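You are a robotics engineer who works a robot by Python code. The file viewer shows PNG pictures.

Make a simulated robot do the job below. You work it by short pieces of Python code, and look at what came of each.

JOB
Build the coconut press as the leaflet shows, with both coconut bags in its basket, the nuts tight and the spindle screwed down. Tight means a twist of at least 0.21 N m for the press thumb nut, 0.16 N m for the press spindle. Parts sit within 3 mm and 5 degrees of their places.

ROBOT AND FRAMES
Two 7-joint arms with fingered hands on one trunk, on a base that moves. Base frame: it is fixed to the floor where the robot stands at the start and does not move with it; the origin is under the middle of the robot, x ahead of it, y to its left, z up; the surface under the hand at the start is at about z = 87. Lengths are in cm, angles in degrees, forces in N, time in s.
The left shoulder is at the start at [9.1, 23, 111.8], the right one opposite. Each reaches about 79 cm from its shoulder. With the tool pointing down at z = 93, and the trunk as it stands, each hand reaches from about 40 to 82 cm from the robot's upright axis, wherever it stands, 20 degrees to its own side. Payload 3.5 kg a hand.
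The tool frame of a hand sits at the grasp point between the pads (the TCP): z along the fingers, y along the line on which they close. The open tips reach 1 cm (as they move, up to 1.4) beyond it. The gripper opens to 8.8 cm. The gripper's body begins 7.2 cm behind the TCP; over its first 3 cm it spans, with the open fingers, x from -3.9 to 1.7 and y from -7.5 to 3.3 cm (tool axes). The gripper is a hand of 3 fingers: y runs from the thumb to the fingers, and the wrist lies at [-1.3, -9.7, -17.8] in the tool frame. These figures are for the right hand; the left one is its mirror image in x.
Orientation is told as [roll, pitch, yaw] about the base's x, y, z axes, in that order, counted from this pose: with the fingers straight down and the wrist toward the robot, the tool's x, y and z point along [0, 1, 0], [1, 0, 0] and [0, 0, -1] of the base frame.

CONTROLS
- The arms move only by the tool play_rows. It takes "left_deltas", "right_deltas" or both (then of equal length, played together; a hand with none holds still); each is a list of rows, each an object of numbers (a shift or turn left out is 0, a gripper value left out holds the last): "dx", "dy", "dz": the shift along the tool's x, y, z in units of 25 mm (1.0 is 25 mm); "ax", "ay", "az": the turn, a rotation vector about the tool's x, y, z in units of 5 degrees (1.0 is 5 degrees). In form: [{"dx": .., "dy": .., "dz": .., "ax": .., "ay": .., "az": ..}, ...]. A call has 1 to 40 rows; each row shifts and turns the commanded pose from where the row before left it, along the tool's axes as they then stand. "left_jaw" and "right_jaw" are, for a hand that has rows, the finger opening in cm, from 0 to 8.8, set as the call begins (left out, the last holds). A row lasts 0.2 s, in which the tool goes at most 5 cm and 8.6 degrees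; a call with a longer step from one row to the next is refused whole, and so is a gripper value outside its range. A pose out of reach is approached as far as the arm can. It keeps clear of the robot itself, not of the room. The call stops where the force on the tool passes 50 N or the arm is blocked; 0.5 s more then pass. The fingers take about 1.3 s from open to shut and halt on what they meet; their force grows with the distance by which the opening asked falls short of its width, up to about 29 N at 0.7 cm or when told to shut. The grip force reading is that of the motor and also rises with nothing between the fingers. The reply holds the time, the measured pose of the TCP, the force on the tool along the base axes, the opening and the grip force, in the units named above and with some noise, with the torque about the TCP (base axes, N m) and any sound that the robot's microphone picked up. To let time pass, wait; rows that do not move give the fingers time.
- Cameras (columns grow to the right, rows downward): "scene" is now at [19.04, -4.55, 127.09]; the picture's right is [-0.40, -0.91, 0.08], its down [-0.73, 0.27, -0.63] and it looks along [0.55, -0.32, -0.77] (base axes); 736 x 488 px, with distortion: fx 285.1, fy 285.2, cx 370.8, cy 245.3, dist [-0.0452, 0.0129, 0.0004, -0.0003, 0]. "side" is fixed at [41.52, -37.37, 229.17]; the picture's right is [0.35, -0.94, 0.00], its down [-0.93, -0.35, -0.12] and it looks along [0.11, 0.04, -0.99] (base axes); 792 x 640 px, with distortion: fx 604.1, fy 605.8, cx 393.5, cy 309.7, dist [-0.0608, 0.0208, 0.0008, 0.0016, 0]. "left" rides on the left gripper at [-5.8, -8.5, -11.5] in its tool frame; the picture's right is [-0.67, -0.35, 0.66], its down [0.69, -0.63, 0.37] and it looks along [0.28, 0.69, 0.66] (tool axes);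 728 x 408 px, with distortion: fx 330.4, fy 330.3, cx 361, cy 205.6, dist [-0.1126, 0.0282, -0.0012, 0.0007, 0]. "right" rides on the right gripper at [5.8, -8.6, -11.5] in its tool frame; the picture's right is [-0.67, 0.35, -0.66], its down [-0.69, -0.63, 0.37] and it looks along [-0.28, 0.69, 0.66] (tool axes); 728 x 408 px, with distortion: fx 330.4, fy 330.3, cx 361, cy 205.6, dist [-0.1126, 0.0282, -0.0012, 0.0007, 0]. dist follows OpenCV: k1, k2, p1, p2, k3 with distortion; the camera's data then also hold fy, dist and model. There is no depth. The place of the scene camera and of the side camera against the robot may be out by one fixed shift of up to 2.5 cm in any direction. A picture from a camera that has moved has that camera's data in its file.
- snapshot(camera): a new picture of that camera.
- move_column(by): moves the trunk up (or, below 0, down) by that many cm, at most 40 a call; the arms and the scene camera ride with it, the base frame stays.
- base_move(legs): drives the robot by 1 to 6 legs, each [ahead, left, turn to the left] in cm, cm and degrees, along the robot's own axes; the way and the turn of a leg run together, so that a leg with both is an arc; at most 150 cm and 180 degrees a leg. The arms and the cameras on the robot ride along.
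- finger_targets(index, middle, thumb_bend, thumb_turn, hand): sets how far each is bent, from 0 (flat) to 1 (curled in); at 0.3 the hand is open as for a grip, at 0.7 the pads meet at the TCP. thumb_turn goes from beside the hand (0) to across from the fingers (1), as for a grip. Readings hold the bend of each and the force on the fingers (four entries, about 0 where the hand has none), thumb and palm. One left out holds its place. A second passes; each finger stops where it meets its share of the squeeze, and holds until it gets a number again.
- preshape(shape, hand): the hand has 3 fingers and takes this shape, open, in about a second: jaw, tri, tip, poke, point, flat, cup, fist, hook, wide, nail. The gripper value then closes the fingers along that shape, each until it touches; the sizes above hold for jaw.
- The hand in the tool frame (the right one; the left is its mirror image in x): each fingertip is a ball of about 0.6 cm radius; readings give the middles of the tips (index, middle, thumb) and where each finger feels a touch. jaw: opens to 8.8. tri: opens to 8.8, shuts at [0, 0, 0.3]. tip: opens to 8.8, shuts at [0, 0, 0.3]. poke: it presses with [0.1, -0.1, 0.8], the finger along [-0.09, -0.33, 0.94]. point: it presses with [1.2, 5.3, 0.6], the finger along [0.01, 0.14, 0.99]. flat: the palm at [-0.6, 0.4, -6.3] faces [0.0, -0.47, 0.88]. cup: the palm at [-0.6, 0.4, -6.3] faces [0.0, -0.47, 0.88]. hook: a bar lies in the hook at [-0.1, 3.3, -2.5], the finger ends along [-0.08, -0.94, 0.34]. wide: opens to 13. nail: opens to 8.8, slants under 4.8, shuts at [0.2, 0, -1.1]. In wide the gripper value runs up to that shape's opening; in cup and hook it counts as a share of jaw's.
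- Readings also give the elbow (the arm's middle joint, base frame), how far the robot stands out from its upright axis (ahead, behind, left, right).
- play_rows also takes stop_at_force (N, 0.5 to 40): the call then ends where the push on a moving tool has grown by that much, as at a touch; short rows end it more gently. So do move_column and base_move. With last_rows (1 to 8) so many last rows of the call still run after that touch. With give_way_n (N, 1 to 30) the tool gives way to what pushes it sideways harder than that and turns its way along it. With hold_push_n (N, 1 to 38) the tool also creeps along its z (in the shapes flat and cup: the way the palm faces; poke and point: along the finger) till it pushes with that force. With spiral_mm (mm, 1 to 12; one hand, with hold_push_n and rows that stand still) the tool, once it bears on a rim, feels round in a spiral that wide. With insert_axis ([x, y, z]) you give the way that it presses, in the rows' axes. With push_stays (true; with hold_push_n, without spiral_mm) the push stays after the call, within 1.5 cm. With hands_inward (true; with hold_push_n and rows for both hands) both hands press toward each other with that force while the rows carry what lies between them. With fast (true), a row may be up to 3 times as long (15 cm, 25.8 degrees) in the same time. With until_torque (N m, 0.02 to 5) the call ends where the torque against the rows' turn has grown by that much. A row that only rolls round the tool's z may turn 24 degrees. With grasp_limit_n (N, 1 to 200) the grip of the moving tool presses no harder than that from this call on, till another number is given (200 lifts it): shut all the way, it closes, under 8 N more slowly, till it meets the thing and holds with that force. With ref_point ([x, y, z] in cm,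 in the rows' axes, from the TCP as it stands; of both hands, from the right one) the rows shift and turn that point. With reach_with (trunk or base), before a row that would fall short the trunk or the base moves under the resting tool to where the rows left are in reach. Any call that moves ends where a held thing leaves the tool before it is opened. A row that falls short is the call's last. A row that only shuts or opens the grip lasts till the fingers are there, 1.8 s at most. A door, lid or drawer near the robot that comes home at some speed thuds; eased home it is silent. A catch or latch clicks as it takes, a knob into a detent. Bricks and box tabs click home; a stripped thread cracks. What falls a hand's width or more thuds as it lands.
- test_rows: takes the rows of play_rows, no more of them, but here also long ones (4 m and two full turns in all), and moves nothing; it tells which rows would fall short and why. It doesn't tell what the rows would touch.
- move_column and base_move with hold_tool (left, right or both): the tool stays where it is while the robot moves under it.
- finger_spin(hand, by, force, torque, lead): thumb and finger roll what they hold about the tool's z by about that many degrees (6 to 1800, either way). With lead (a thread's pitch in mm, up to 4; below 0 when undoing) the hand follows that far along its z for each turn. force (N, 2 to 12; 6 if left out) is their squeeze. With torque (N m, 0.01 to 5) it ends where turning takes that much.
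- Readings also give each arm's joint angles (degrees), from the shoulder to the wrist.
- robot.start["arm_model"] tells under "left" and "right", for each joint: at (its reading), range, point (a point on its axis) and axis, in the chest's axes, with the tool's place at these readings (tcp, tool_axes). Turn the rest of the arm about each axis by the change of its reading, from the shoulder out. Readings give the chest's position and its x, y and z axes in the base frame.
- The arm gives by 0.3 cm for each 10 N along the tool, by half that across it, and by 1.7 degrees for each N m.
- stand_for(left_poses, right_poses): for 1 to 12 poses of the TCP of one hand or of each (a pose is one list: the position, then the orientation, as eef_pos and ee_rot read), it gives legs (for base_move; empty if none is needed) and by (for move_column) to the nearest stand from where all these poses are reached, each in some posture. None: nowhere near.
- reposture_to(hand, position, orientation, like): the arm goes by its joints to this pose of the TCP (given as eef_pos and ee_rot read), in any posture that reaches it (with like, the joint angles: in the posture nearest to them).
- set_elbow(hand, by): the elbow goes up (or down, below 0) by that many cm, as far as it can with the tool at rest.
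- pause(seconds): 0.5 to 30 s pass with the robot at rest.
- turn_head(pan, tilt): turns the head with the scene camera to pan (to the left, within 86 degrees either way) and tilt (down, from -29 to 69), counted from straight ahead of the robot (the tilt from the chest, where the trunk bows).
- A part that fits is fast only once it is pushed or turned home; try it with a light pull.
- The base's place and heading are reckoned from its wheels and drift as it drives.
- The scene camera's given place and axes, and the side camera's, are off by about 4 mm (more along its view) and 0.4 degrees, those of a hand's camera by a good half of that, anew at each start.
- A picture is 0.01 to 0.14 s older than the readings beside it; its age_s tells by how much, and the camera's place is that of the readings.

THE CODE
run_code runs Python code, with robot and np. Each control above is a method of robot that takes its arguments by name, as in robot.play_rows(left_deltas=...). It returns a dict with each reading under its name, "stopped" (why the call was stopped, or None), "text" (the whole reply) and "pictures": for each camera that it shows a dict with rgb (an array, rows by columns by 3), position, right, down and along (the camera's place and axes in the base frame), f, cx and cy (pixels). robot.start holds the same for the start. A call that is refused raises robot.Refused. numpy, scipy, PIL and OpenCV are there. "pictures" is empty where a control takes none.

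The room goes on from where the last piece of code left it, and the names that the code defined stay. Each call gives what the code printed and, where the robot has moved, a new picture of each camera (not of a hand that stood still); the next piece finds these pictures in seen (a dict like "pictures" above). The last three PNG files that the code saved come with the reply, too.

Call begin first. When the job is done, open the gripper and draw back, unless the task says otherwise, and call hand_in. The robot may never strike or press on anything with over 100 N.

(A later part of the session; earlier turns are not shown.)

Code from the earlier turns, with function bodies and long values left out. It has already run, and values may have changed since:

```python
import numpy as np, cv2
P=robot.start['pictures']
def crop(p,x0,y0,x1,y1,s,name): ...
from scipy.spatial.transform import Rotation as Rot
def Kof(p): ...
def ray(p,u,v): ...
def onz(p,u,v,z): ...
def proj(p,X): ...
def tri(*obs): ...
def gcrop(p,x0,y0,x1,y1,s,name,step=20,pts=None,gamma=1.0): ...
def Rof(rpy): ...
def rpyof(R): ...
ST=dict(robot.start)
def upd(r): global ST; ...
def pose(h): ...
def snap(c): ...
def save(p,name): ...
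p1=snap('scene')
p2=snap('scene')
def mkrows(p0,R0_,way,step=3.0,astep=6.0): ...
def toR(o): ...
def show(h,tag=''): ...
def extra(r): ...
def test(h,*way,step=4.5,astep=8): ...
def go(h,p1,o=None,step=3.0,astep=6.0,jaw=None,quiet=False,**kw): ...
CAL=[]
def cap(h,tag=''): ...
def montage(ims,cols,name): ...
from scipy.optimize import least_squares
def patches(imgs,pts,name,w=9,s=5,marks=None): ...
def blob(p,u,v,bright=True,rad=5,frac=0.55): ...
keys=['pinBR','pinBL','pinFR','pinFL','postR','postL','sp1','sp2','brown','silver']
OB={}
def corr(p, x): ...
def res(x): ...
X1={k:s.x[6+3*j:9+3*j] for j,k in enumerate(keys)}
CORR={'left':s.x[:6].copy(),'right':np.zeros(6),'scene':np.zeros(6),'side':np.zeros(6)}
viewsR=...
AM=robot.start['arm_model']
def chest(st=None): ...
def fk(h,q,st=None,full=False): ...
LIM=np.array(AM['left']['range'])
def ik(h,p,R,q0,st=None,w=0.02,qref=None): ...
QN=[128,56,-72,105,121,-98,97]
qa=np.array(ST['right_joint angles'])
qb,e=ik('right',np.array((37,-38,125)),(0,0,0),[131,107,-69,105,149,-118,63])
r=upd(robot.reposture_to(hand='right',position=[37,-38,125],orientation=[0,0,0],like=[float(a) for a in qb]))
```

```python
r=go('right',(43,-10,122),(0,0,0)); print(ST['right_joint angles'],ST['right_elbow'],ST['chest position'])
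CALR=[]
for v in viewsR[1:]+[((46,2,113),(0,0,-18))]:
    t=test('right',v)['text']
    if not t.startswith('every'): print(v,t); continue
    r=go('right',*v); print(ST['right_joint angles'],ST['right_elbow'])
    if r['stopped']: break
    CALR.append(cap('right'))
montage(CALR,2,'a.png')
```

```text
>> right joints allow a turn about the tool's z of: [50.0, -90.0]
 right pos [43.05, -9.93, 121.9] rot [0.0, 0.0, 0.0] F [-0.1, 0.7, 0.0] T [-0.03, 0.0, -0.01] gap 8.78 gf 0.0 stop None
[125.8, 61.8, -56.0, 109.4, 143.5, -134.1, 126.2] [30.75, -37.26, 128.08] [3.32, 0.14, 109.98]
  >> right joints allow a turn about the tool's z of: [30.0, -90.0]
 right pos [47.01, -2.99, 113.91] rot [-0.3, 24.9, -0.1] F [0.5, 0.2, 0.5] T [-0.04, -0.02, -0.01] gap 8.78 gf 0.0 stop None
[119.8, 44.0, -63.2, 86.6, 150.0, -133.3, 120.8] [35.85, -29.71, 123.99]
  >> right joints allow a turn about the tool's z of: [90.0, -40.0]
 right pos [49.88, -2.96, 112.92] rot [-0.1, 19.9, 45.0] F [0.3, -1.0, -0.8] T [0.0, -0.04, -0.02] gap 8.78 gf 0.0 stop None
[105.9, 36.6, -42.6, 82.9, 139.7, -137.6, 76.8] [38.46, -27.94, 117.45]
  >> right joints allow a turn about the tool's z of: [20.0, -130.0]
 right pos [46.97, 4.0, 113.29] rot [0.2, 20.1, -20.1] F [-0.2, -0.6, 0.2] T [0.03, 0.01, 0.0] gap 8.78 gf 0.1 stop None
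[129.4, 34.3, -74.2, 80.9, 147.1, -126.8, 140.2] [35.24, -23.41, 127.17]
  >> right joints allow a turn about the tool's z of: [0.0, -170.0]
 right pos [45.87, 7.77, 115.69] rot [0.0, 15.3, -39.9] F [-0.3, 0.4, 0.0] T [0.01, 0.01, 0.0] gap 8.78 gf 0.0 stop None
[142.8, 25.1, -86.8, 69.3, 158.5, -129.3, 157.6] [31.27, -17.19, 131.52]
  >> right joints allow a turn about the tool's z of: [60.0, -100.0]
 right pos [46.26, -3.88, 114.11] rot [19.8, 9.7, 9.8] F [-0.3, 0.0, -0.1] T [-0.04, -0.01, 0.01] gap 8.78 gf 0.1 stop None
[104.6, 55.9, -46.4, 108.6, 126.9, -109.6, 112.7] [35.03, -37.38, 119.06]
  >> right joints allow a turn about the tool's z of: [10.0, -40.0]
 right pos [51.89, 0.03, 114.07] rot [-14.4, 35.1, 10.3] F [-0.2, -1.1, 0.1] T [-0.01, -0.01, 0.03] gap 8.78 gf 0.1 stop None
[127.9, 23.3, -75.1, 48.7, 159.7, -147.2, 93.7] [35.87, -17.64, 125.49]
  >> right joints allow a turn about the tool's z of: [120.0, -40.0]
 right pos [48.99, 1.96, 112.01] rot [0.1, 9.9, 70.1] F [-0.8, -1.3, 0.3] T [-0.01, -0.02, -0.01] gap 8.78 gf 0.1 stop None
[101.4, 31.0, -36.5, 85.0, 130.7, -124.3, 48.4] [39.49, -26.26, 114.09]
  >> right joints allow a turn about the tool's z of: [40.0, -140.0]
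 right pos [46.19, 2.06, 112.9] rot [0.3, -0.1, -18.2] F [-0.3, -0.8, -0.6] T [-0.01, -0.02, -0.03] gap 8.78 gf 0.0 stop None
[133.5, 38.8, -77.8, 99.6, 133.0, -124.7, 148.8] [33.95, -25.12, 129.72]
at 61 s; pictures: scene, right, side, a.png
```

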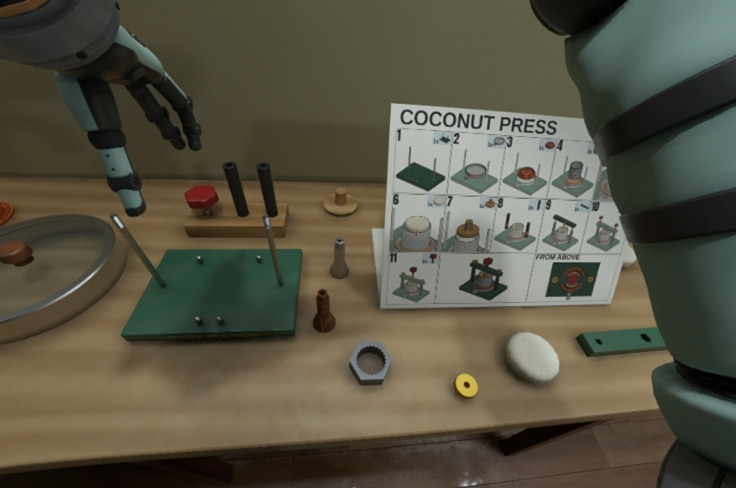

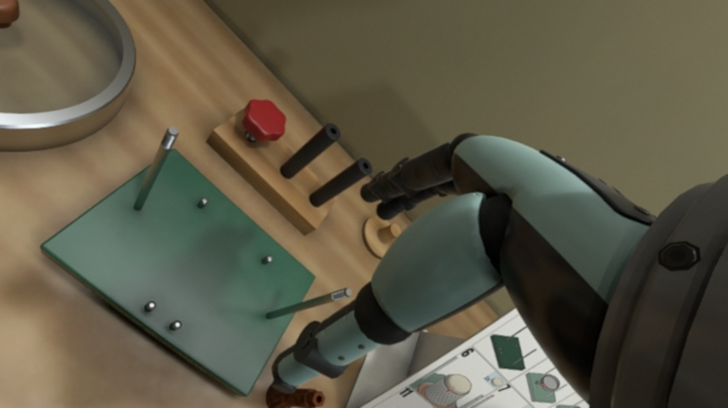

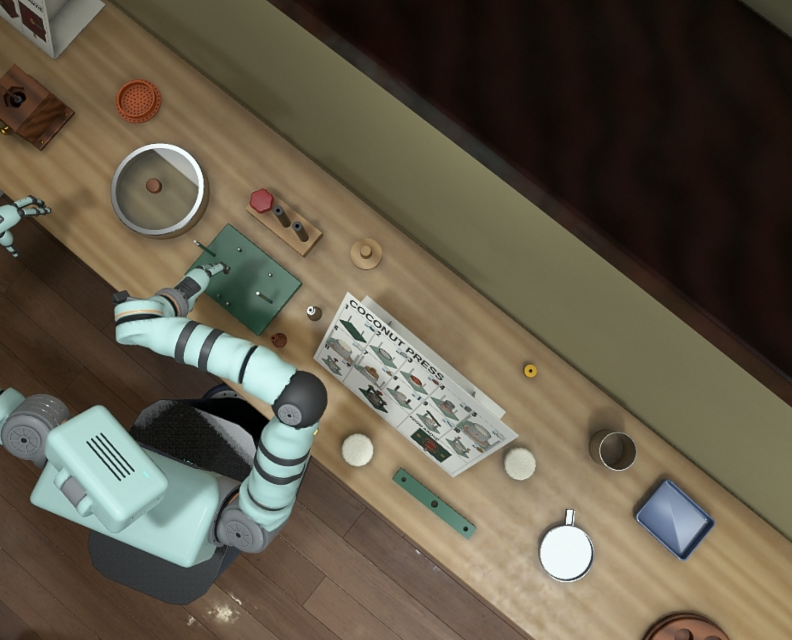

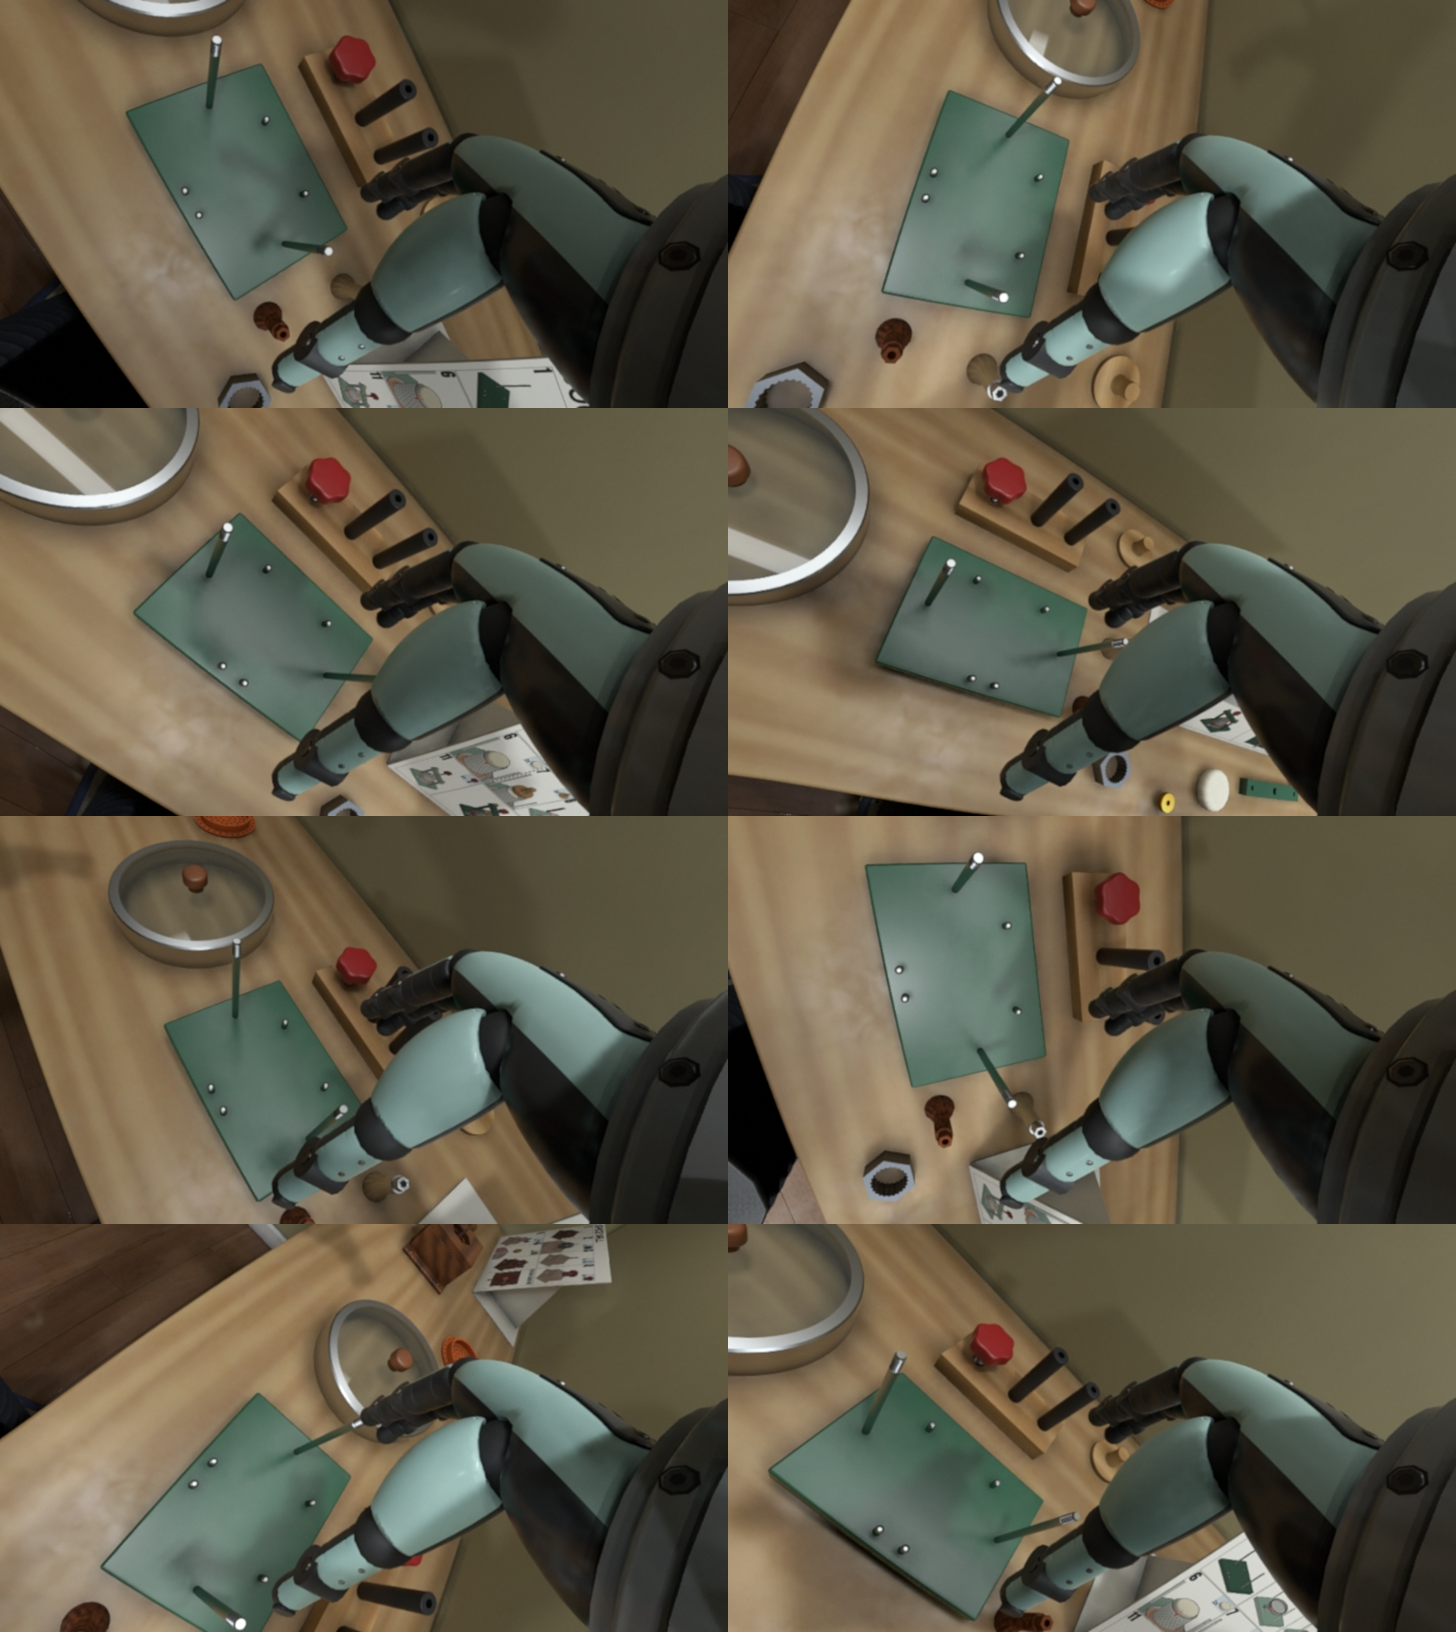

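```python
OBR={}
for i,p in enumerate(CALR):
    for k in keys:
        u,v=proj(p,X1[k])[0]
        if 4<u<724 and 4<v<404: OBR[(i,k)]=blob(p,u,v,bright=k.startswith('p'),rad=5 if k!='silver' else 4)
patches(CALR,X1,'a.png',marks=OBR,s=6)
```

```text
at 61 s; pictures: a.png
```

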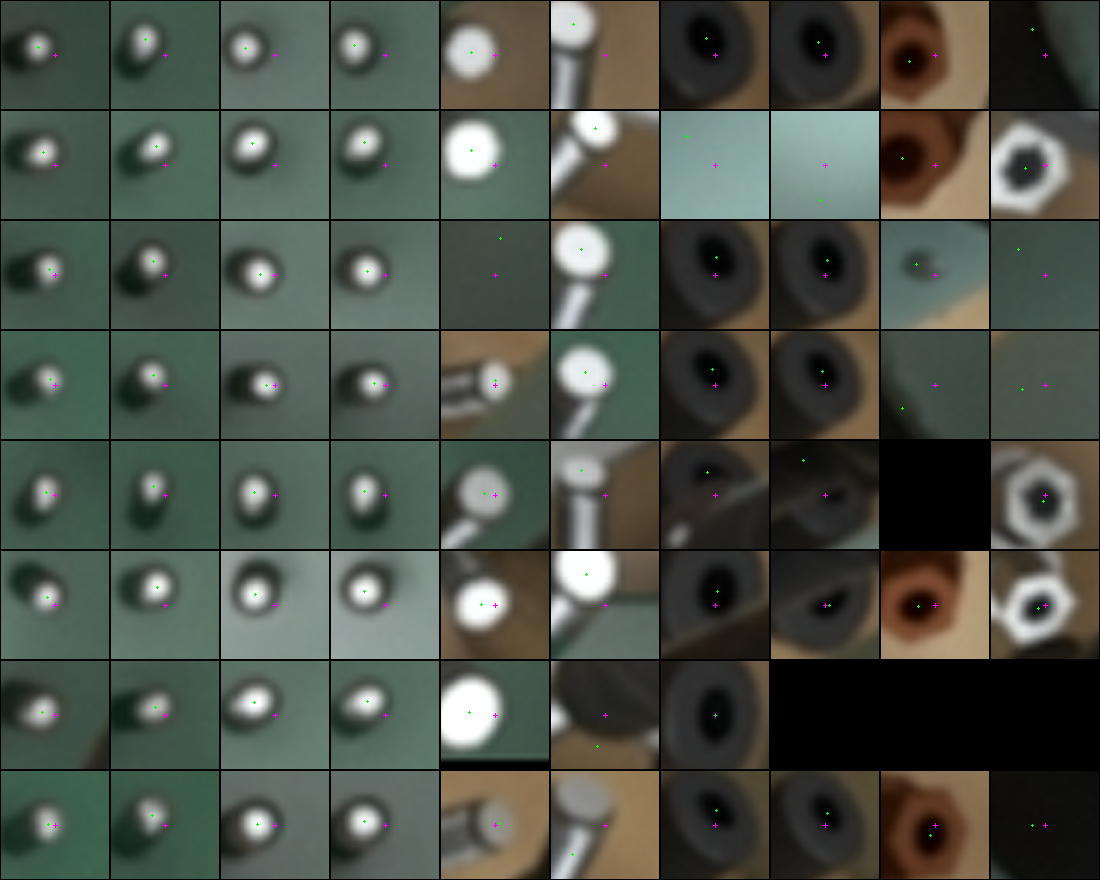

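```python
badR={(0,'silver'),(1,'sp1'),(1,'sp2'),(2,'postR'),(2,'brown'),(2,'silver'),(3,'brown'),(3,'silver'),(4,'sp1'),(4,'sp2'),(5,'sp2'),(6,'postL'),(7,'postL'),(7,'silver'),(7,'postR')}
OBR={k:v for k,v in OBR.items() if k not in badR}
def bundle(sets,keys,X1,sig_t=0.08,sig_r=0.15):
    nv=sum(len(s[0]) for s in sets);ns=len(sets);nk=len(keys)
    def res(x):
        out=[];o=6*ns+3*nk
        for si,(imgs,ob) in enumerate(sets):
            cs=[corr(corr(p,x[6*si:6*si+6]),x[o+6*i:o+6*i+6]) for i,p in enumerate(imgs)]
            for (i,k),uv in ob.items():
                j=keys.index(k);out+=list((proj(cs[i],x[6*ns+3*j:6*ns+3*j+3])[0]-uv)/0.3)
            o+=6*len(imgs)
        pv=x[6*ns+3*nk:].reshape(-1,6)/np.r_[[sig_t]*3,[sig_r]*3]
        return np.r_[out,x[:6*ns]/0.25,pv.ravel()]
    x0=np.r_[np.zeros(6*ns),np.concatenate([X1[k] for k in keys]),np.zeros(6*nv)]
    s=least_squares(res,x0,loss='soft_l1',f_scale=2)
    sd=np.sqrt(np.diag(np.linalg.inv(s.jac.T@s.jac)))
    return s,sd
for sets in ([(CAL,OB)],[(CALR,OBR)],[(CAL,OB),(CALR,OBR)]):
    s,sd=bundle(sets,keys,X1);ns=len(sets)
    print('mount',s.x[:6*ns],'sd',sd[:6*ns])
    Xb=s.x[6*ns:6*ns+3*len(keys)].reshape(-1,3);print(Xb[[0,2,4,5,6]].ravel())
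    print('perview rms',np.sqrt((s.x[6*ns+3*len(keys):].reshape(-1,6)**2).mean(0)))
print(Xb)
print(s.x[6*ns+3*len(keys):].reshape(-1,6))
```

```text
mount [ 0.02 -0.04  0.01  0.01 -0.09  0.11] sd [0.1  0.1  0.19 0.15 0.13 0.21]
[ 54.92  -3.14  90.38  45.26   3.57  90.37  49.17  -5.48 103.16  54.75  11.28 103.07  67.68  -2.05 100.33]
perview rms [0.03 0.03 0.04 0.07 0.03 0.06]
mount [ 0.13  0.14  0.11 -0.1   0.02  0.03] sd [0.1  0.07 0.18 0.14 0.12 0.17]
[ 54.92  -3.14  90.32  45.12   3.67  90.38  49.13  -5.49 103.3   54.74  11.42 103.3   67.86  -2.01 100.4 ]
perview rms [0.03 0.03 0.04 0.05 0.06 0.05]
mount [-0.08 -0.01 -0.19 -0.01 -0.02  0.12  0.05  0.21  0.36 -0.06  0.08  0.08] sd [0.07 0.07 0.14 0.11 0.1  0.14 0.08 0.06 0.14 0.11 0.1  0.13]
[ 54.9   -3.13  90.39  45.19   3.62  90.41  49.13  -5.47 103.25  54.71  11.32 103.23  67.73  -2.03 100.38]
perview rms [0.03 0.03 0.05 0.05 0.05 0.06]
[[ 54.9   -3.13  90.39]
 [ 57.92   5.93  90.35]
 [ 45.19   3.62  90.41]
 [ 46.09   6.33  90.4 ]
 [ 49.13  -5.47 103.25]
 [ 54.71  11.32 103.23]
 [ 67.73  -2.03 100.38]
 [ 65.96  -7.28 100.4 ]
 [ 41.53 -10.2   94.63]
 [ 50.26 -15.68  94.58]]
[[ 0.03 -0.03  0.02  0.03  0.01 -0.05]
 [ 0.02  0.    0.05 -0.   -0.04  0.05]
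 [-0.01  0.08 -0.04 -0.08  0.02  0.06]
 [ 0.01 -0.    0.04 -0.03 -0.01 -0.03]
 [-0.07 -0.    0.02 -0.09 -0.04  0.13]
 [-0.01 -0.05 -0.1   0.11 -0.   -0.08]
 [ 0.02  0.01 -0.03  0.08  0.06 -0.03]
 [ 0.07 -0.02 -0.01  0.02  0.11 -0.05]
 [-0.01  0.05  0.03 -0.06 -0.02 -0.05]
 [ 0.01  0.02  0.05  0.03 -0.02  0.01]
 [ 0.03 -0.03 -0.03 -0.02 -0.01  0.08]
 [-0.02  0.    0.08 -0.01  0.06  0.05]
 [-0.04 -0.03 -0.04 -0.06 -0.05  0.05]
 [-0.02 -0.01 -0.06  0.02  0.02 -0.01]
 [-0.01  0.03  0.    0.05 -0.06 -0.04]]
at 61 s; pictures: none, as the robot has not moved
```

```python
CORR['left']=s.x[:6].copy();CORR['right']=s.x[6:12].copy()
XW={k:Xb[j].copy() for j,k in enumerate(keys)}
def wcorr(p,x):
    q=corr(p,np.r_[0,0,0,x[3:6]]);q['position']=p['position']+x[:3];return q
# scene / side
sc=[P['scene'],p2,p1]
def circ3(c,r,n=24,R=np.eye(3)):
    a=np.linspace(0,2*np.pi,n,endpoint=False);return np.array(c)+np.stack([r*np.cos(a),r*np.sin(a),0*a],1)@R.T
print({k:proj(P['scene'],XW[k])[0] for k in keys})
print({k:proj(P['side'],XW[k])[0] for k in keys})
def sphere_outline(p,c,r,n=20):
    d=np.array(c)-p['position'];d/=np.linalg.norm(d);a=np.cross(d,[0.3,0.2,1]);a/=np.linalg.norm(a);b=np.cross(d,a)
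    return proj(p,circ3(c,r,n,np.stack([a,b,d],1)))
def tips_w(p,h):
    st=p['st'];return np.array(st[h+'_eef_pos'])+np.array(st[h+'_fingertips'])@Rof(st[h+'_ee_rot']).T
ims=[]
for h,p in (('left',CAL[5]),('right',CALR[4])):
    q=corr(p,CORR[h]);pts=np.vstack([sphere_outline(q,c,0.6) for c in tips_w(p,h)])
    x0=290 if h=='left' else 340; x1=400 if h=='left' else 250
    ims+= [gcrop(q,x0,160,x0+90,240,6,None,pts=pts,gamma=.7),gcrop(q,x1,330,x1+80,405,6,None,pts=pts,gamma=.7)]
montage(ims,2,'a.png')
```

```text
{'pinBR': array([258.45, 228.48]), 'pinBL': array([199.27, 229.64]), 'pinFR': array([222.71, 287.86]), 'pinFL': array([201.82, 288.61]), 'postR': array([263.69, 186.68]), 'postL': array([112.2, 187.7]), 'sp1': array([224.93, 135.86]), 'sp2': array([259.12, 136.28]), 'brown': array([322.22, 262.7 ]), 'silver': array([338.22, 211.62])}
{'pinBR': array([276.2 , 276.12]), 'pinBL': array([245.49, 251.05]), 'pinFR': array([234.03, 304.85]), 'pinFL': array([224.81, 297.22]), 'postR': array([264.64, 294.63]), 'postL': array([202.34, 243.41]), 'sp1': array([284.59, 212.41]), 'sp2': array([303.69, 227.86]), 'brown': array([279.7, 339.1]), 'silver': array([316.6 , 311.23])}
at 61 s; pictures: a.png
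```

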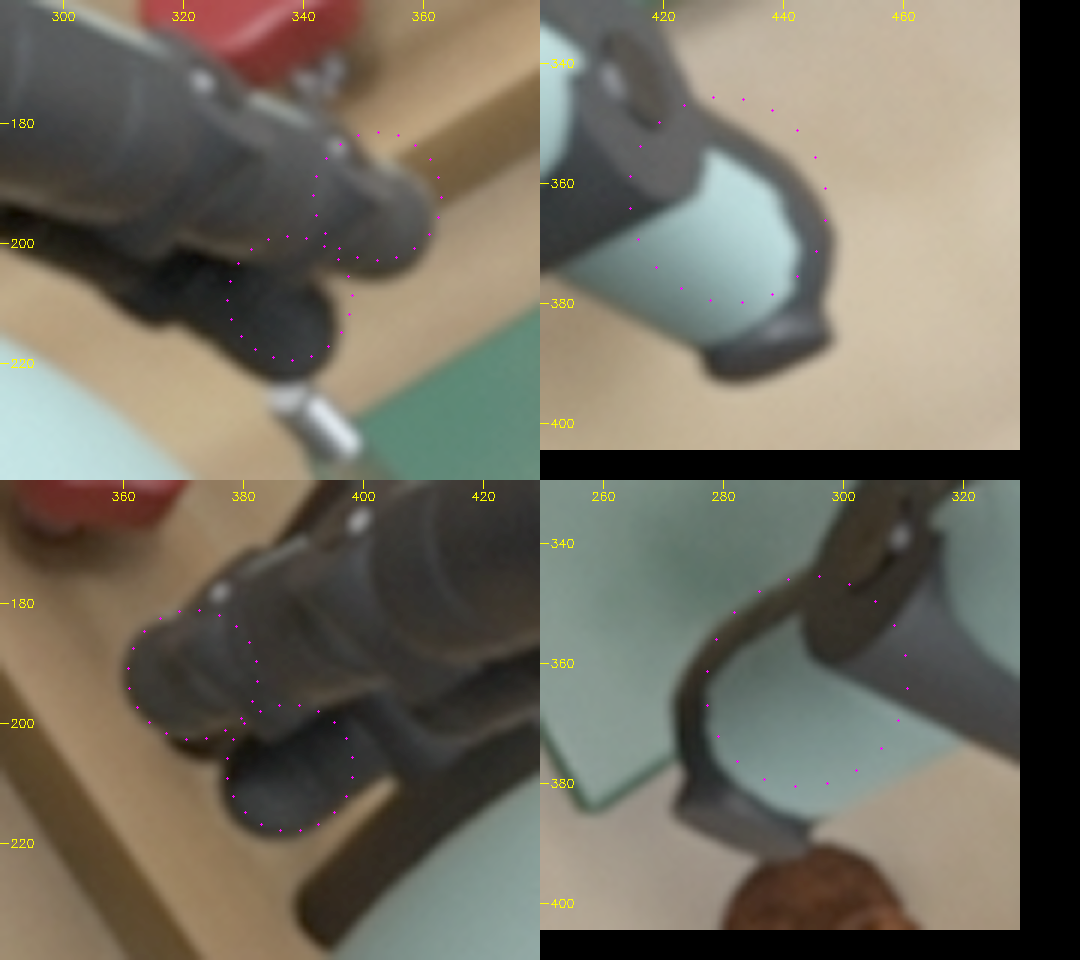

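```python
def autoobs(p,off,ks):
    ob={}
    for k in ks:
        u,v=proj(p,XW[k]+off)[0]
        if 5<u<p['rgb'].shape[1]-5 and 5<v<p['rgb'].shape[0]-5: ob[k]=blob(p,u,v,bright=k.startswith('p'),rad=3)
    return ob
off=np.array([-0.3,0.9,1.9])
scs=[P['scene'],p2]
obs_s=[autoobs(p,off,['pinBR','pinBL','pinFR','pinFL','sp1','sp2','brown','silver']) for p in scs]
sd0=snap('side')
ob_side=autoobs(P['side'],off,['pinBR','pinBL','pinFR','pinFL','sp1','sp2','brown','silver','postR'])
patches(scs+[P['side']],{k:XW[k]+off for k in keys},'a.png',marks={(i,k):v for i,o in enumerate(obs_s+[ob_side]) for k,v in o.items()},s=6)
def fitw(ps,obs):
    f=lambda x:np.r_[np.concatenate([proj(wcorr(p,x),XW[k])[0]-uv for p,o in zip(ps,obs) for k,uv in o.items()])/0.3,x[3:]/0.4,(x[:3]+off)/1.0]
    s=least_squares(f,np.r_[-off,0,0,0],loss='soft_l1',f_scale=2);print(s.x,np.abs(s.fun[:-6]).max()*.3);return s.x
CORR['scene']=fitw(scs,obs_s);CORR['side']=fitw([P['side']],[ob_side])
```

```text
[ 0.26 -0.51 -1.7   0.12  0.05 -0.11] 0.3458579961264263
[ 0.3  -1.02 -1.04 -0.09  0.12  0.1 ] 0.28122311116140963
at 61 s; pictures: a.png
```

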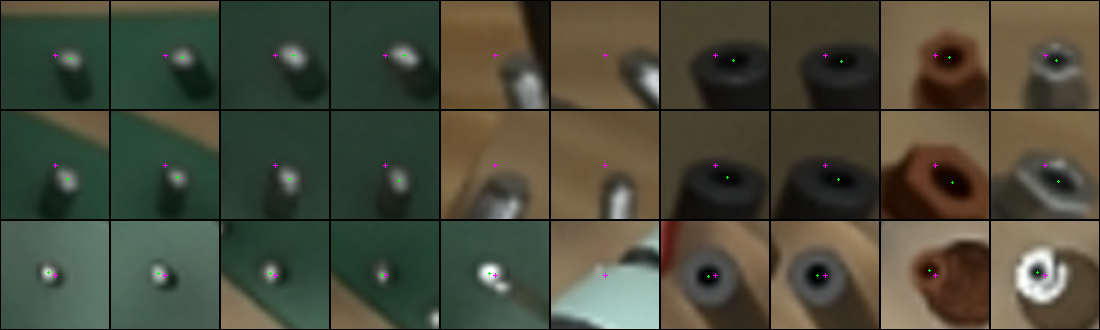

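```python
def fix(p,c):
    return wcorr(p,CORR[c]) if c in('scene','side') else corr(p,CORR[c])
def cap(*cs,wait=True,n=1):
    if wait: upd(robot.pause(seconds=0.5))
    out=[]
    for c in cs:
        p=snap(c)
        if n>1:
            acc=p['rgb'].astype(np.float32)
            for i in range(n-1): acc+=snap(c)['rgb']
            p['rgb']=np.round(acc/n).astype(np.uint8)
        p=fix(p,c);p['h']=c;out.append(p)
    return out[0] if len(out)==1 else out
def setjaw(h,g,**kw):
    r=upd(robot.play_rows(**{h+'_deltas':[{}],h+'_jaw':g},**kw));extra(r);return r
def shape(h,s):
    r=upd(robot.preshape(shape=s,hand=h));extra(r);return r
r=go('right',(45,0,116),(0,0,80))
r=upd(robot.turn_head(pan=0,tilt=15))
SH={};ims=[]
for sh,gs in (('wide',(13,12,10,8)),('jaw',(8.8,7,2.5)),('tri',(4,2.5)),('nail',(7,2.5)),('tip',(2.5,))):
    shape('right',sh)
    for g in gs:
        setjaw('right',g);p=cap('scene');SH[(sh,g)]=p
        print(sh,g,ST['right_finger_gap'],ST['right_fingertips'],ST['right_bend'])
        u,v=proj(p,pose('right')[0])[0]
        ims.append(gcrop(p,u-100,v-130,u+100,v+30,1.9,None,step=0,gamma=0.7))
montage(ims,4,'a.png')
```

```text
>> right joints allow a turn about the tool's z of: [130.0, -40.0]
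 right pos [45.06, -0.12, 116.12] rot [0.2, 0.3, 79.7] F [-0.1, -0.6, -0.1] T [0.0, -0.03, 0.0] gap 8.78 gf 0.1 stop None
  >> right joints allow a turn about the tool's z of: [130.0, -40.0]
wide 13 12.98 [[0.5, 7.08, -1.23], [-0.84, 7.12, -1.12], [0.1, -7.06, -1.26]] [0.12, 0.15, 0.0, 1.0]
  >> right joints allow a turn about the tool's z of: [130.0, -40.0]
wide 12 12.15 [[0.49, 6.6, -0.75], [-0.9, 6.59, -0.7], [0.01, -6.54, -0.9]] [0.18, 0.19, 0.0, 1.0]
  >> right joints allow a turn about the tool's z of: [130.0, -40.0]
wide 10 10.23 [[0.53, 5.5, -0.1], [-0.92, 5.55, -0.07], [-0.11, -5.59, -0.23]] [0.27, 0.26, 0.08, 0.98]
  >> right joints allow a turn about the tool's z of: [130.0, -40.0]
wide 8 7.75 [[0.5, 4.58, 0.3], [-0.9, 4.67, 0.19], [-0.02, -4.67, 0.23]] [0.34, 0.34, 0.35, 0.97]
  >> right joints allow a turn about the tool's z of: [130.0, -40.0]
jaw 8.8 8.15 [[0.5, 4.58, 0.3], [-0.94, 5.03, 0.4], [-0.03, -5.06, 0.05]] [0.33, 0.3, 0.35, 0.97]
  >> right joints allow a turn about the tool's z of: [130.0, -40.0]
jaw 7 6.33 [[0.48, 3.47, 0.52], [-0.92, 3.6, 0.32], [-0.01, -2.86, 0.37]] [0.42, 0.43, 0.43, 0.99]
  >> right joints allow a turn about the tool's z of: [130.0, -40.0]
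jaw 2.5 2.48 [[0.45, 1.76, 0.29], [-0.87, 1.8, 0.27], [-0.05, -1.85, 0.17]] [0.59, 0.59, 0.59, 1.0]
  >> right joints allow a turn about the tool's z of: [130.0, -40.0]
tri 4 3.96 [[0.69, 2.47, 0.25], [-0.62, 2.59, 0.27], [0.01, -2.7, 0.22]] [0.52, 0.52, 0.52, 1.0]
  >> right joints allow a turn about the tool's z of: [130.0, -40.0]
tri 2.5 2.56 [[0.69, 1.83, 0.27], [-0.76, 1.81, 0.31], [0.04, -1.87, 0.2]] [0.59, 0.59, 0.58, 1.0]
  >> right joints allow a turn about the tool's z of: [130.0, -40.0]
nail 7 7.01 [[0.06, 4.0, 0.33], [-0.67, -0.26, -3.89], [0.0, -4.18, 0.23]] [0.39, 0.93, 0.4, 1.0]
  >> right joints allow a turn about the tool's z of: [130.0, -40.0]
nail 2.5 2.36 [[0.01, 1.77, -1.05], [-0.74, -0.25, -4.01], [0.06, -1.9, -1.04]] [0.7, 0.93, 0.5, 1.0]
  >> right joints allow a turn about the tool's z of: [130.0, -40.0]
tip 2.5 2.46 [[0.02, 1.84, 0.25], [-0.74, -0.25, -4.01], [0.02, -1.86, 0.22]] [0.59, 0.93, 0.6, 1.0]
at 93 s; pictures: scene, right, side, a.png
```

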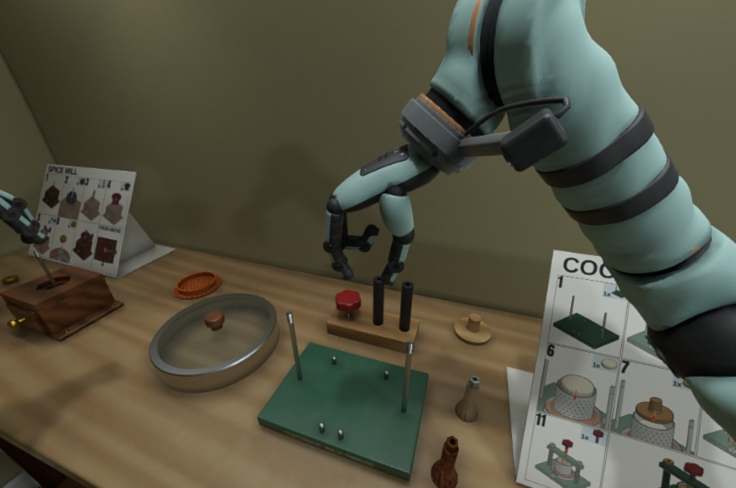

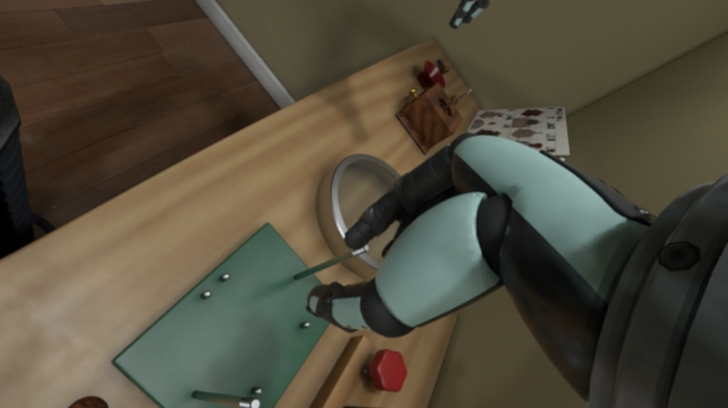

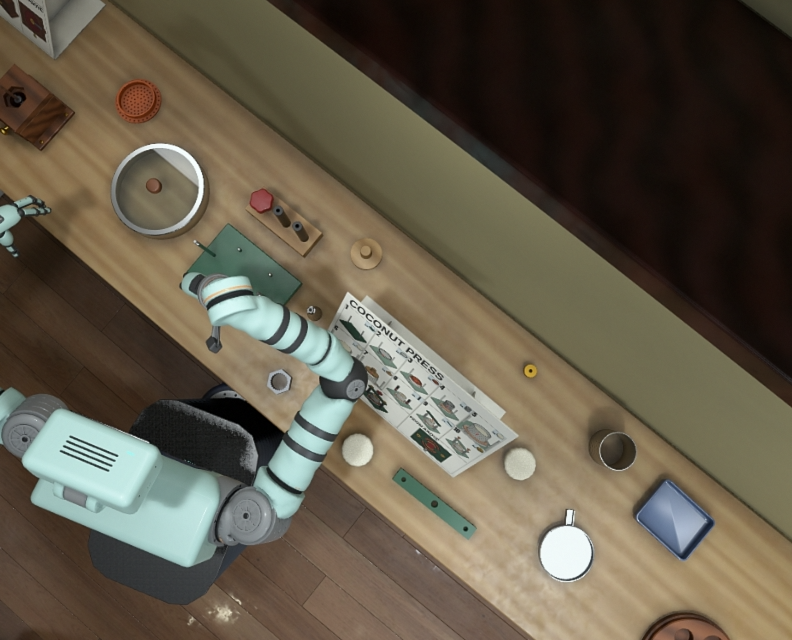

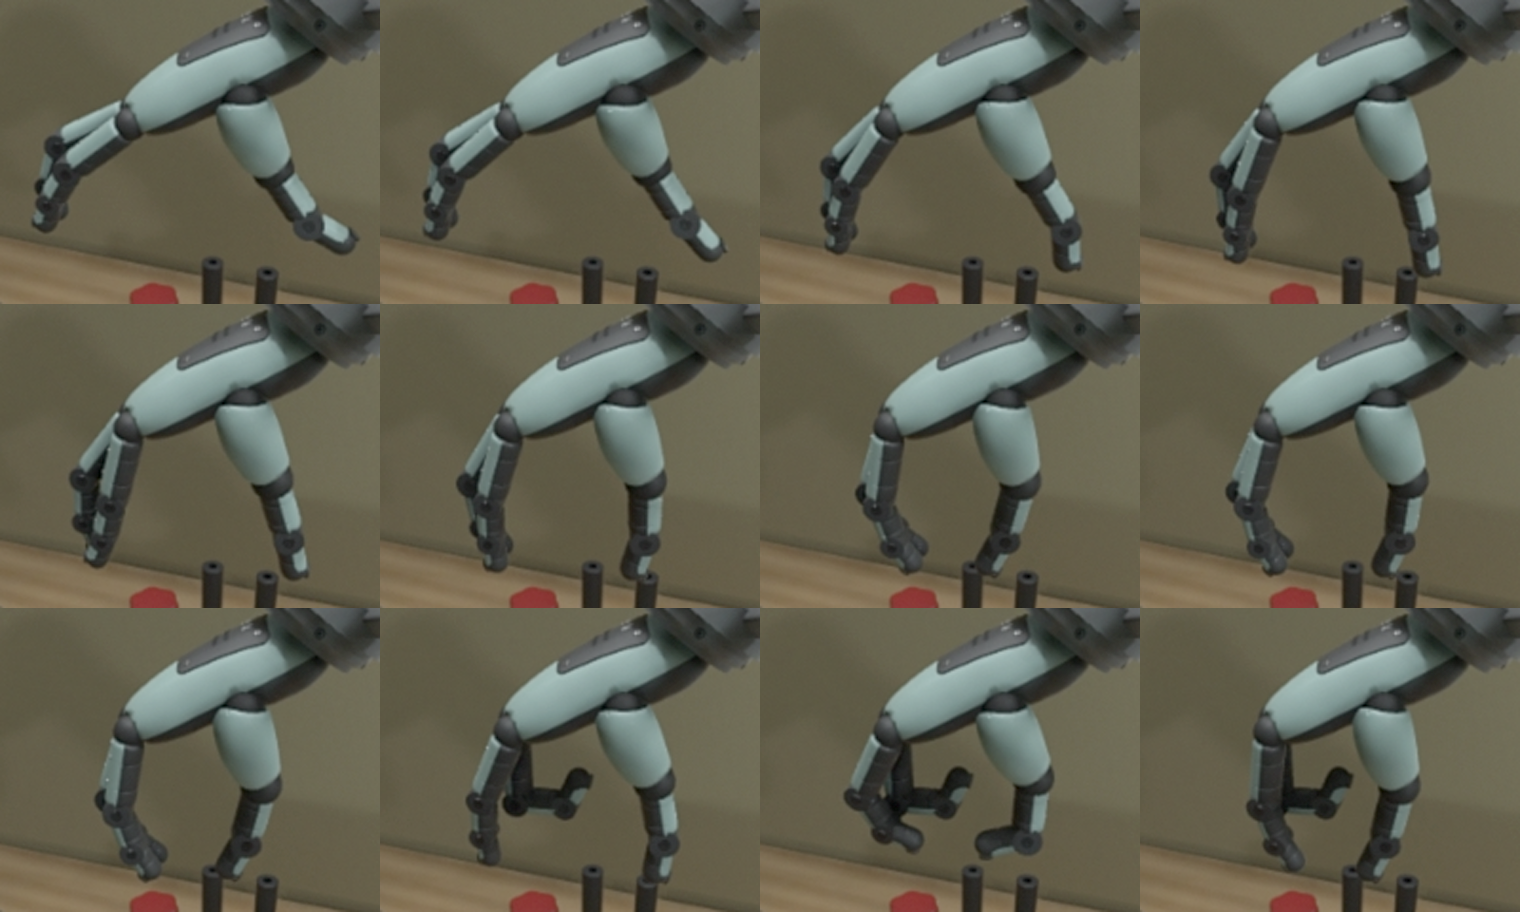

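```python
print(ST['right_elbow'])
shape('right','jaw')
def ft(h,**kw):
    r=upd(robot.finger_targets(hand=h,**kw));extra(r);return r
ims=[]
for a,t in ((0.2,0.2),(0.1,0.1),(0.05,0.2),(0,0),(0.0,0.3),(0.1,0.0)):
    ft('right',index=a,middle=a,thumb_bend=t,thumb_turn=1.0);p=cap('scene')
    print(a,t,ST['right_finger_gap'],ST['right_fingertips'],ST['right_bend'])
    u,v=proj(p,pose('right')[0])[0]
    ims.append(gcrop(p,u-120,v-130,u+100,v+30,2.2,None,step=0,gamma=0.7))
montage(ims,3,'a.png')
shape('right','jaw')
```

```text
[38.73, -29.44, 113.65]
0.2 0.2 10.08 [[0.61, 5.78, -0.2], [-0.91, 6.35, 0.07], [0.01, -5.71, -0.12]] [0.22, 0.2, 0.21, 0.97]
0.1 0.1 11.62 [[0.85, 6.9, -0.92], [-0.93, 7.81, -0.54], [0.09, -6.15, -0.44]] [0.12, 0.1, 0.14, 0.95]
0.05 0.2 11.93 [[0.89, 7.56, -1.5], [-1.03, 8.35, -1.14], [0.06, -5.72, -0.12]] [0.04, 0.05, 0.25, 1.0]
0 0 13.27 [[1.02, 8.06, -2.07], [-0.96, 8.97, -1.67], [0.08, -6.61, -0.75]] [0.0, 0.0, 0.08, 1.0]
0.0 0.3 11.82 [[0.99, 8.14, -2.04], [-0.96, 8.97, -1.67], [-0.03, -5.01, 0.07]] [0.0, 0.0, 0.31, 0.99]
0.1 0.0 11.79 [[0.8, 6.93, -0.88], [-0.87, 7.7, -0.76], [0.17, -6.33, -0.35]] [0.11, 0.1, 0.09, 0.95]
at 104 s; pictures: scene, right, side, a.png
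```

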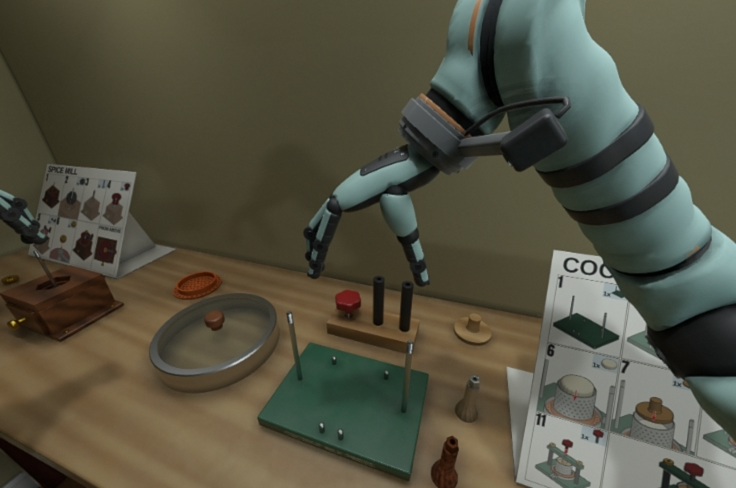

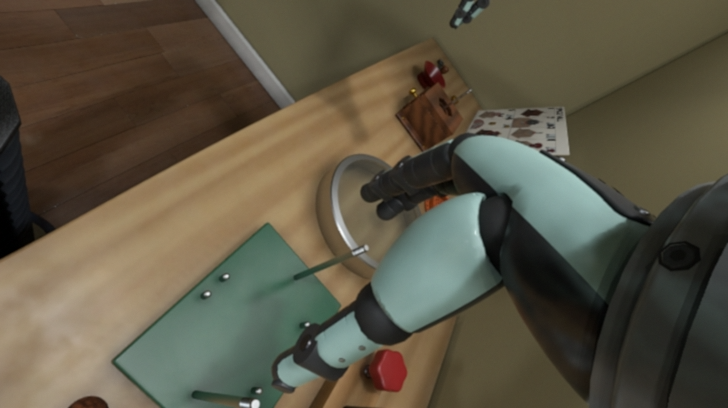

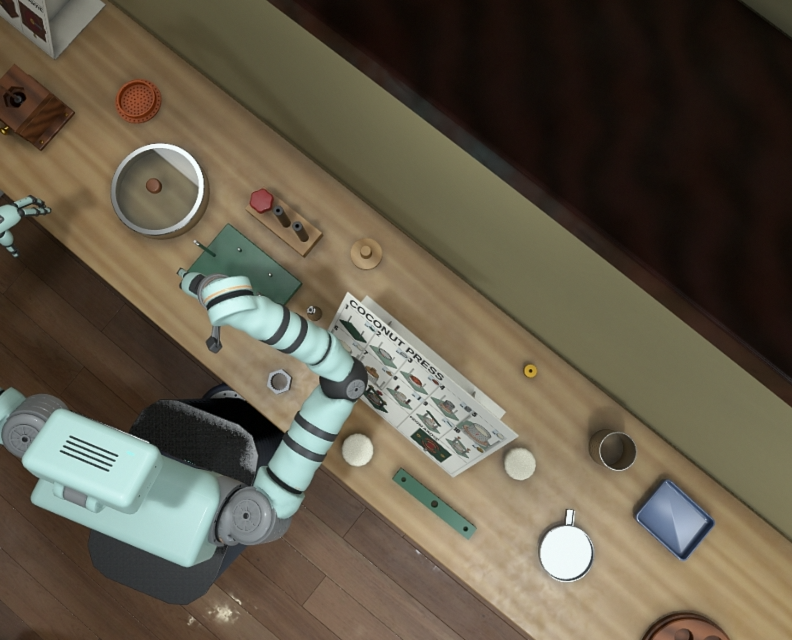

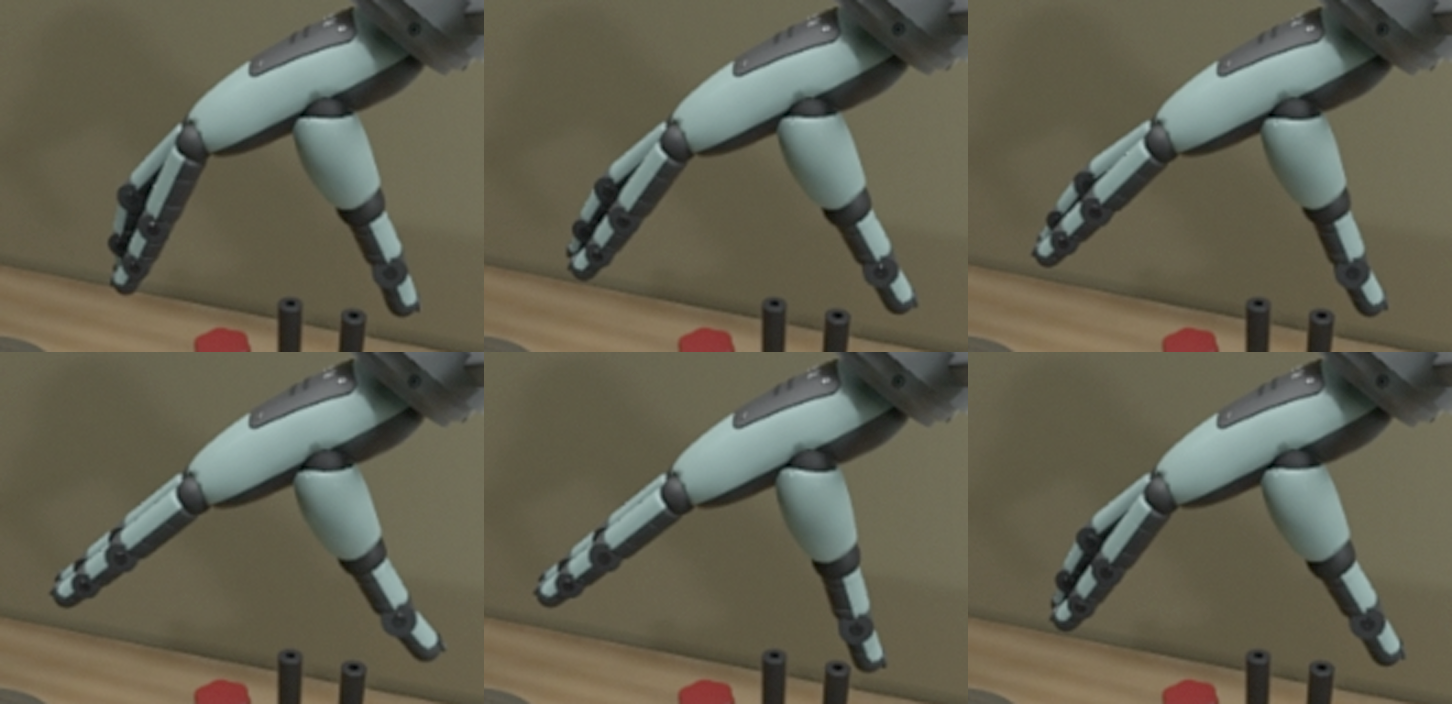

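```python
TH=-18.2
RT=Rot.from_euler('z',TH,degrees=True).as_matrix()
def W(n,v,z): return RT@np.array([n,v,z],float)
def T(p): return np.array(p,float)@RT
def O(psi=0,pitch=0,roll=0): return Rof((roll,pitch,TH+psi))
def basepose():
    x,y,hd=ST['robot x, y, heading'];t=T([x,y,0]);return t[0],t[1],hd-TH
def drive(n,v,psi=0,**kw):
    x,y,hd=ST['robot x, y, heading'];d=W(n,v,0)-np.array([x,y,0])
    d=Rot.from_euler('z',-hd,degrees=True).apply(d)
    r=upd(robot.base_move(legs=[[float(d[0]),float(d[1]),float(TH+psi-hd)]],**kw));extra(r)
    print('base',np.array(basepose()),'stop',r['stopped'],'out',ST['stands out']);return r
def showT(h,tag=''):
    p,R=pose(h);e=rpyof(RT.T@R);s=ST
    print(tag,h,'T',T(p),'rot',e.round(1),'F',T(s[h+'_ft_force']).round(1),'Tq',T(s[h+'_ft_torque']),'gap',s[h+'_finger_gap'],'gf',s[h+'_finger_force'],'elb',T(s[h+'_elbow']).round(0),'stop',s.get('stopped'))
def mv(h,p,R=None,**kw):
    r=go(h,W(*p),R,quiet=True,**kw);showT(h);return r
def tt(h,*way):
    return test(h,*[(W(*w[0]),w[1]) for w in way])['text'].split('\n')[0]
print({k:T(v) for k,v in XW.items()})
r=go('right',(44,-14,120),(0,0,10))
r=upd(robot.turn_head(pan=0,tilt=35))
print(basepose())
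```

```text
{'pinBR': array([53.13, 14.17, 90.39]), 'pinBL': array([53.17, 23.72, 90.35]), 'pinFR': array([41.8 , 17.55, 90.41]), 'pinFL': array([41.8 , 20.41, 90.4 ]), 'postR': array([ 48.38,  10.15, 103.25]), 'postL': array([ 48.44,  27.84, 103.23]), 'sp1': array([ 64.98,  19.22, 100.38]), 'sp2': array([ 64.93,  13.69, 100.4 ]), 'brown': array([42.64,  3.28, 94.63]), 'silver': array([52.64,  0.8 , 94.58])}
  >> right joints allow a turn about the tool's z of: [70.0, -80.0]
 right pos [43.95, -13.89, 119.81] rot [0.5, 0.3, 9.9] F [-1.1, -0.1, 0.1] T [-0.04, 0.01, -0.02] gap 8.18 gf 0.1 stop None
(np.float64(0.0512703165607527), np.float64(0.1642295790646746), 18.2)
at 110 s; pictures: scene, right, side
```

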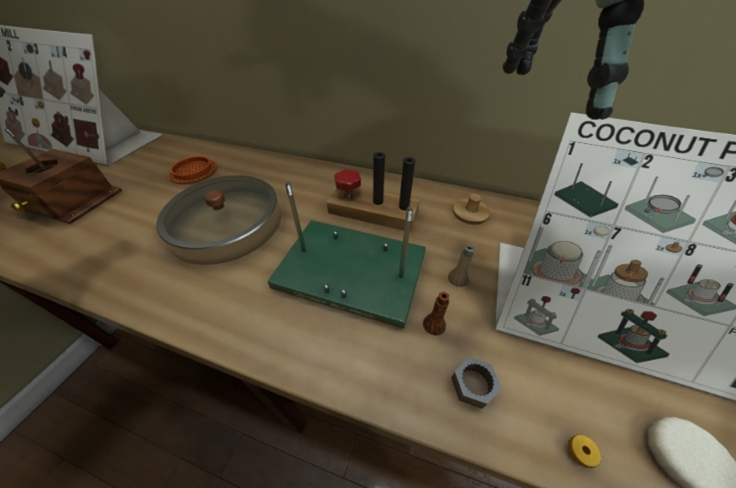

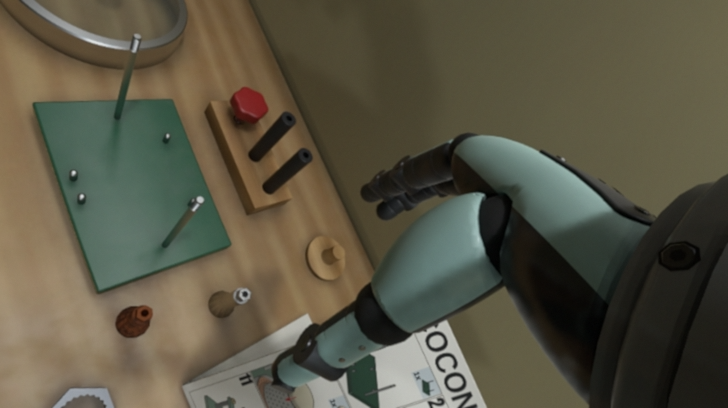

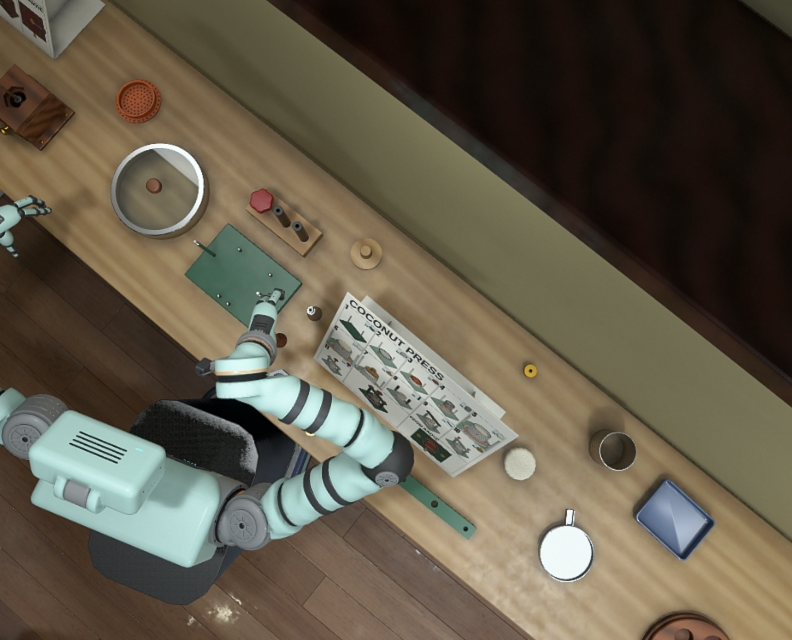

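```python
r=drive(-9,0,0)
showT('left');showT('right')
```

```text
base [-8.59  1.02 -0.1 ] stop None out [50.6, 26.4, 58.6, 48.6]
 left T [ 35.29  37.33 118.09] rot [ -0.2   0.  -10.2] F [0.6 0.4 0.1] Tq [-0.02  0.02 -0.01] gap 8.75 gf 0.0 elb [  4.  53. 122.] stop None
 right T [ 35.25 -12.58 120.08] rot [0.2 0.2 9.9] F [ 1.3  0.5 -0.1] Tq [-0.01  0.01  0.02] gap 8.18 gf 0.0 elb [ 20. -40. 124.] stop None
at 114 s; pictures: scene, right, left, side
```

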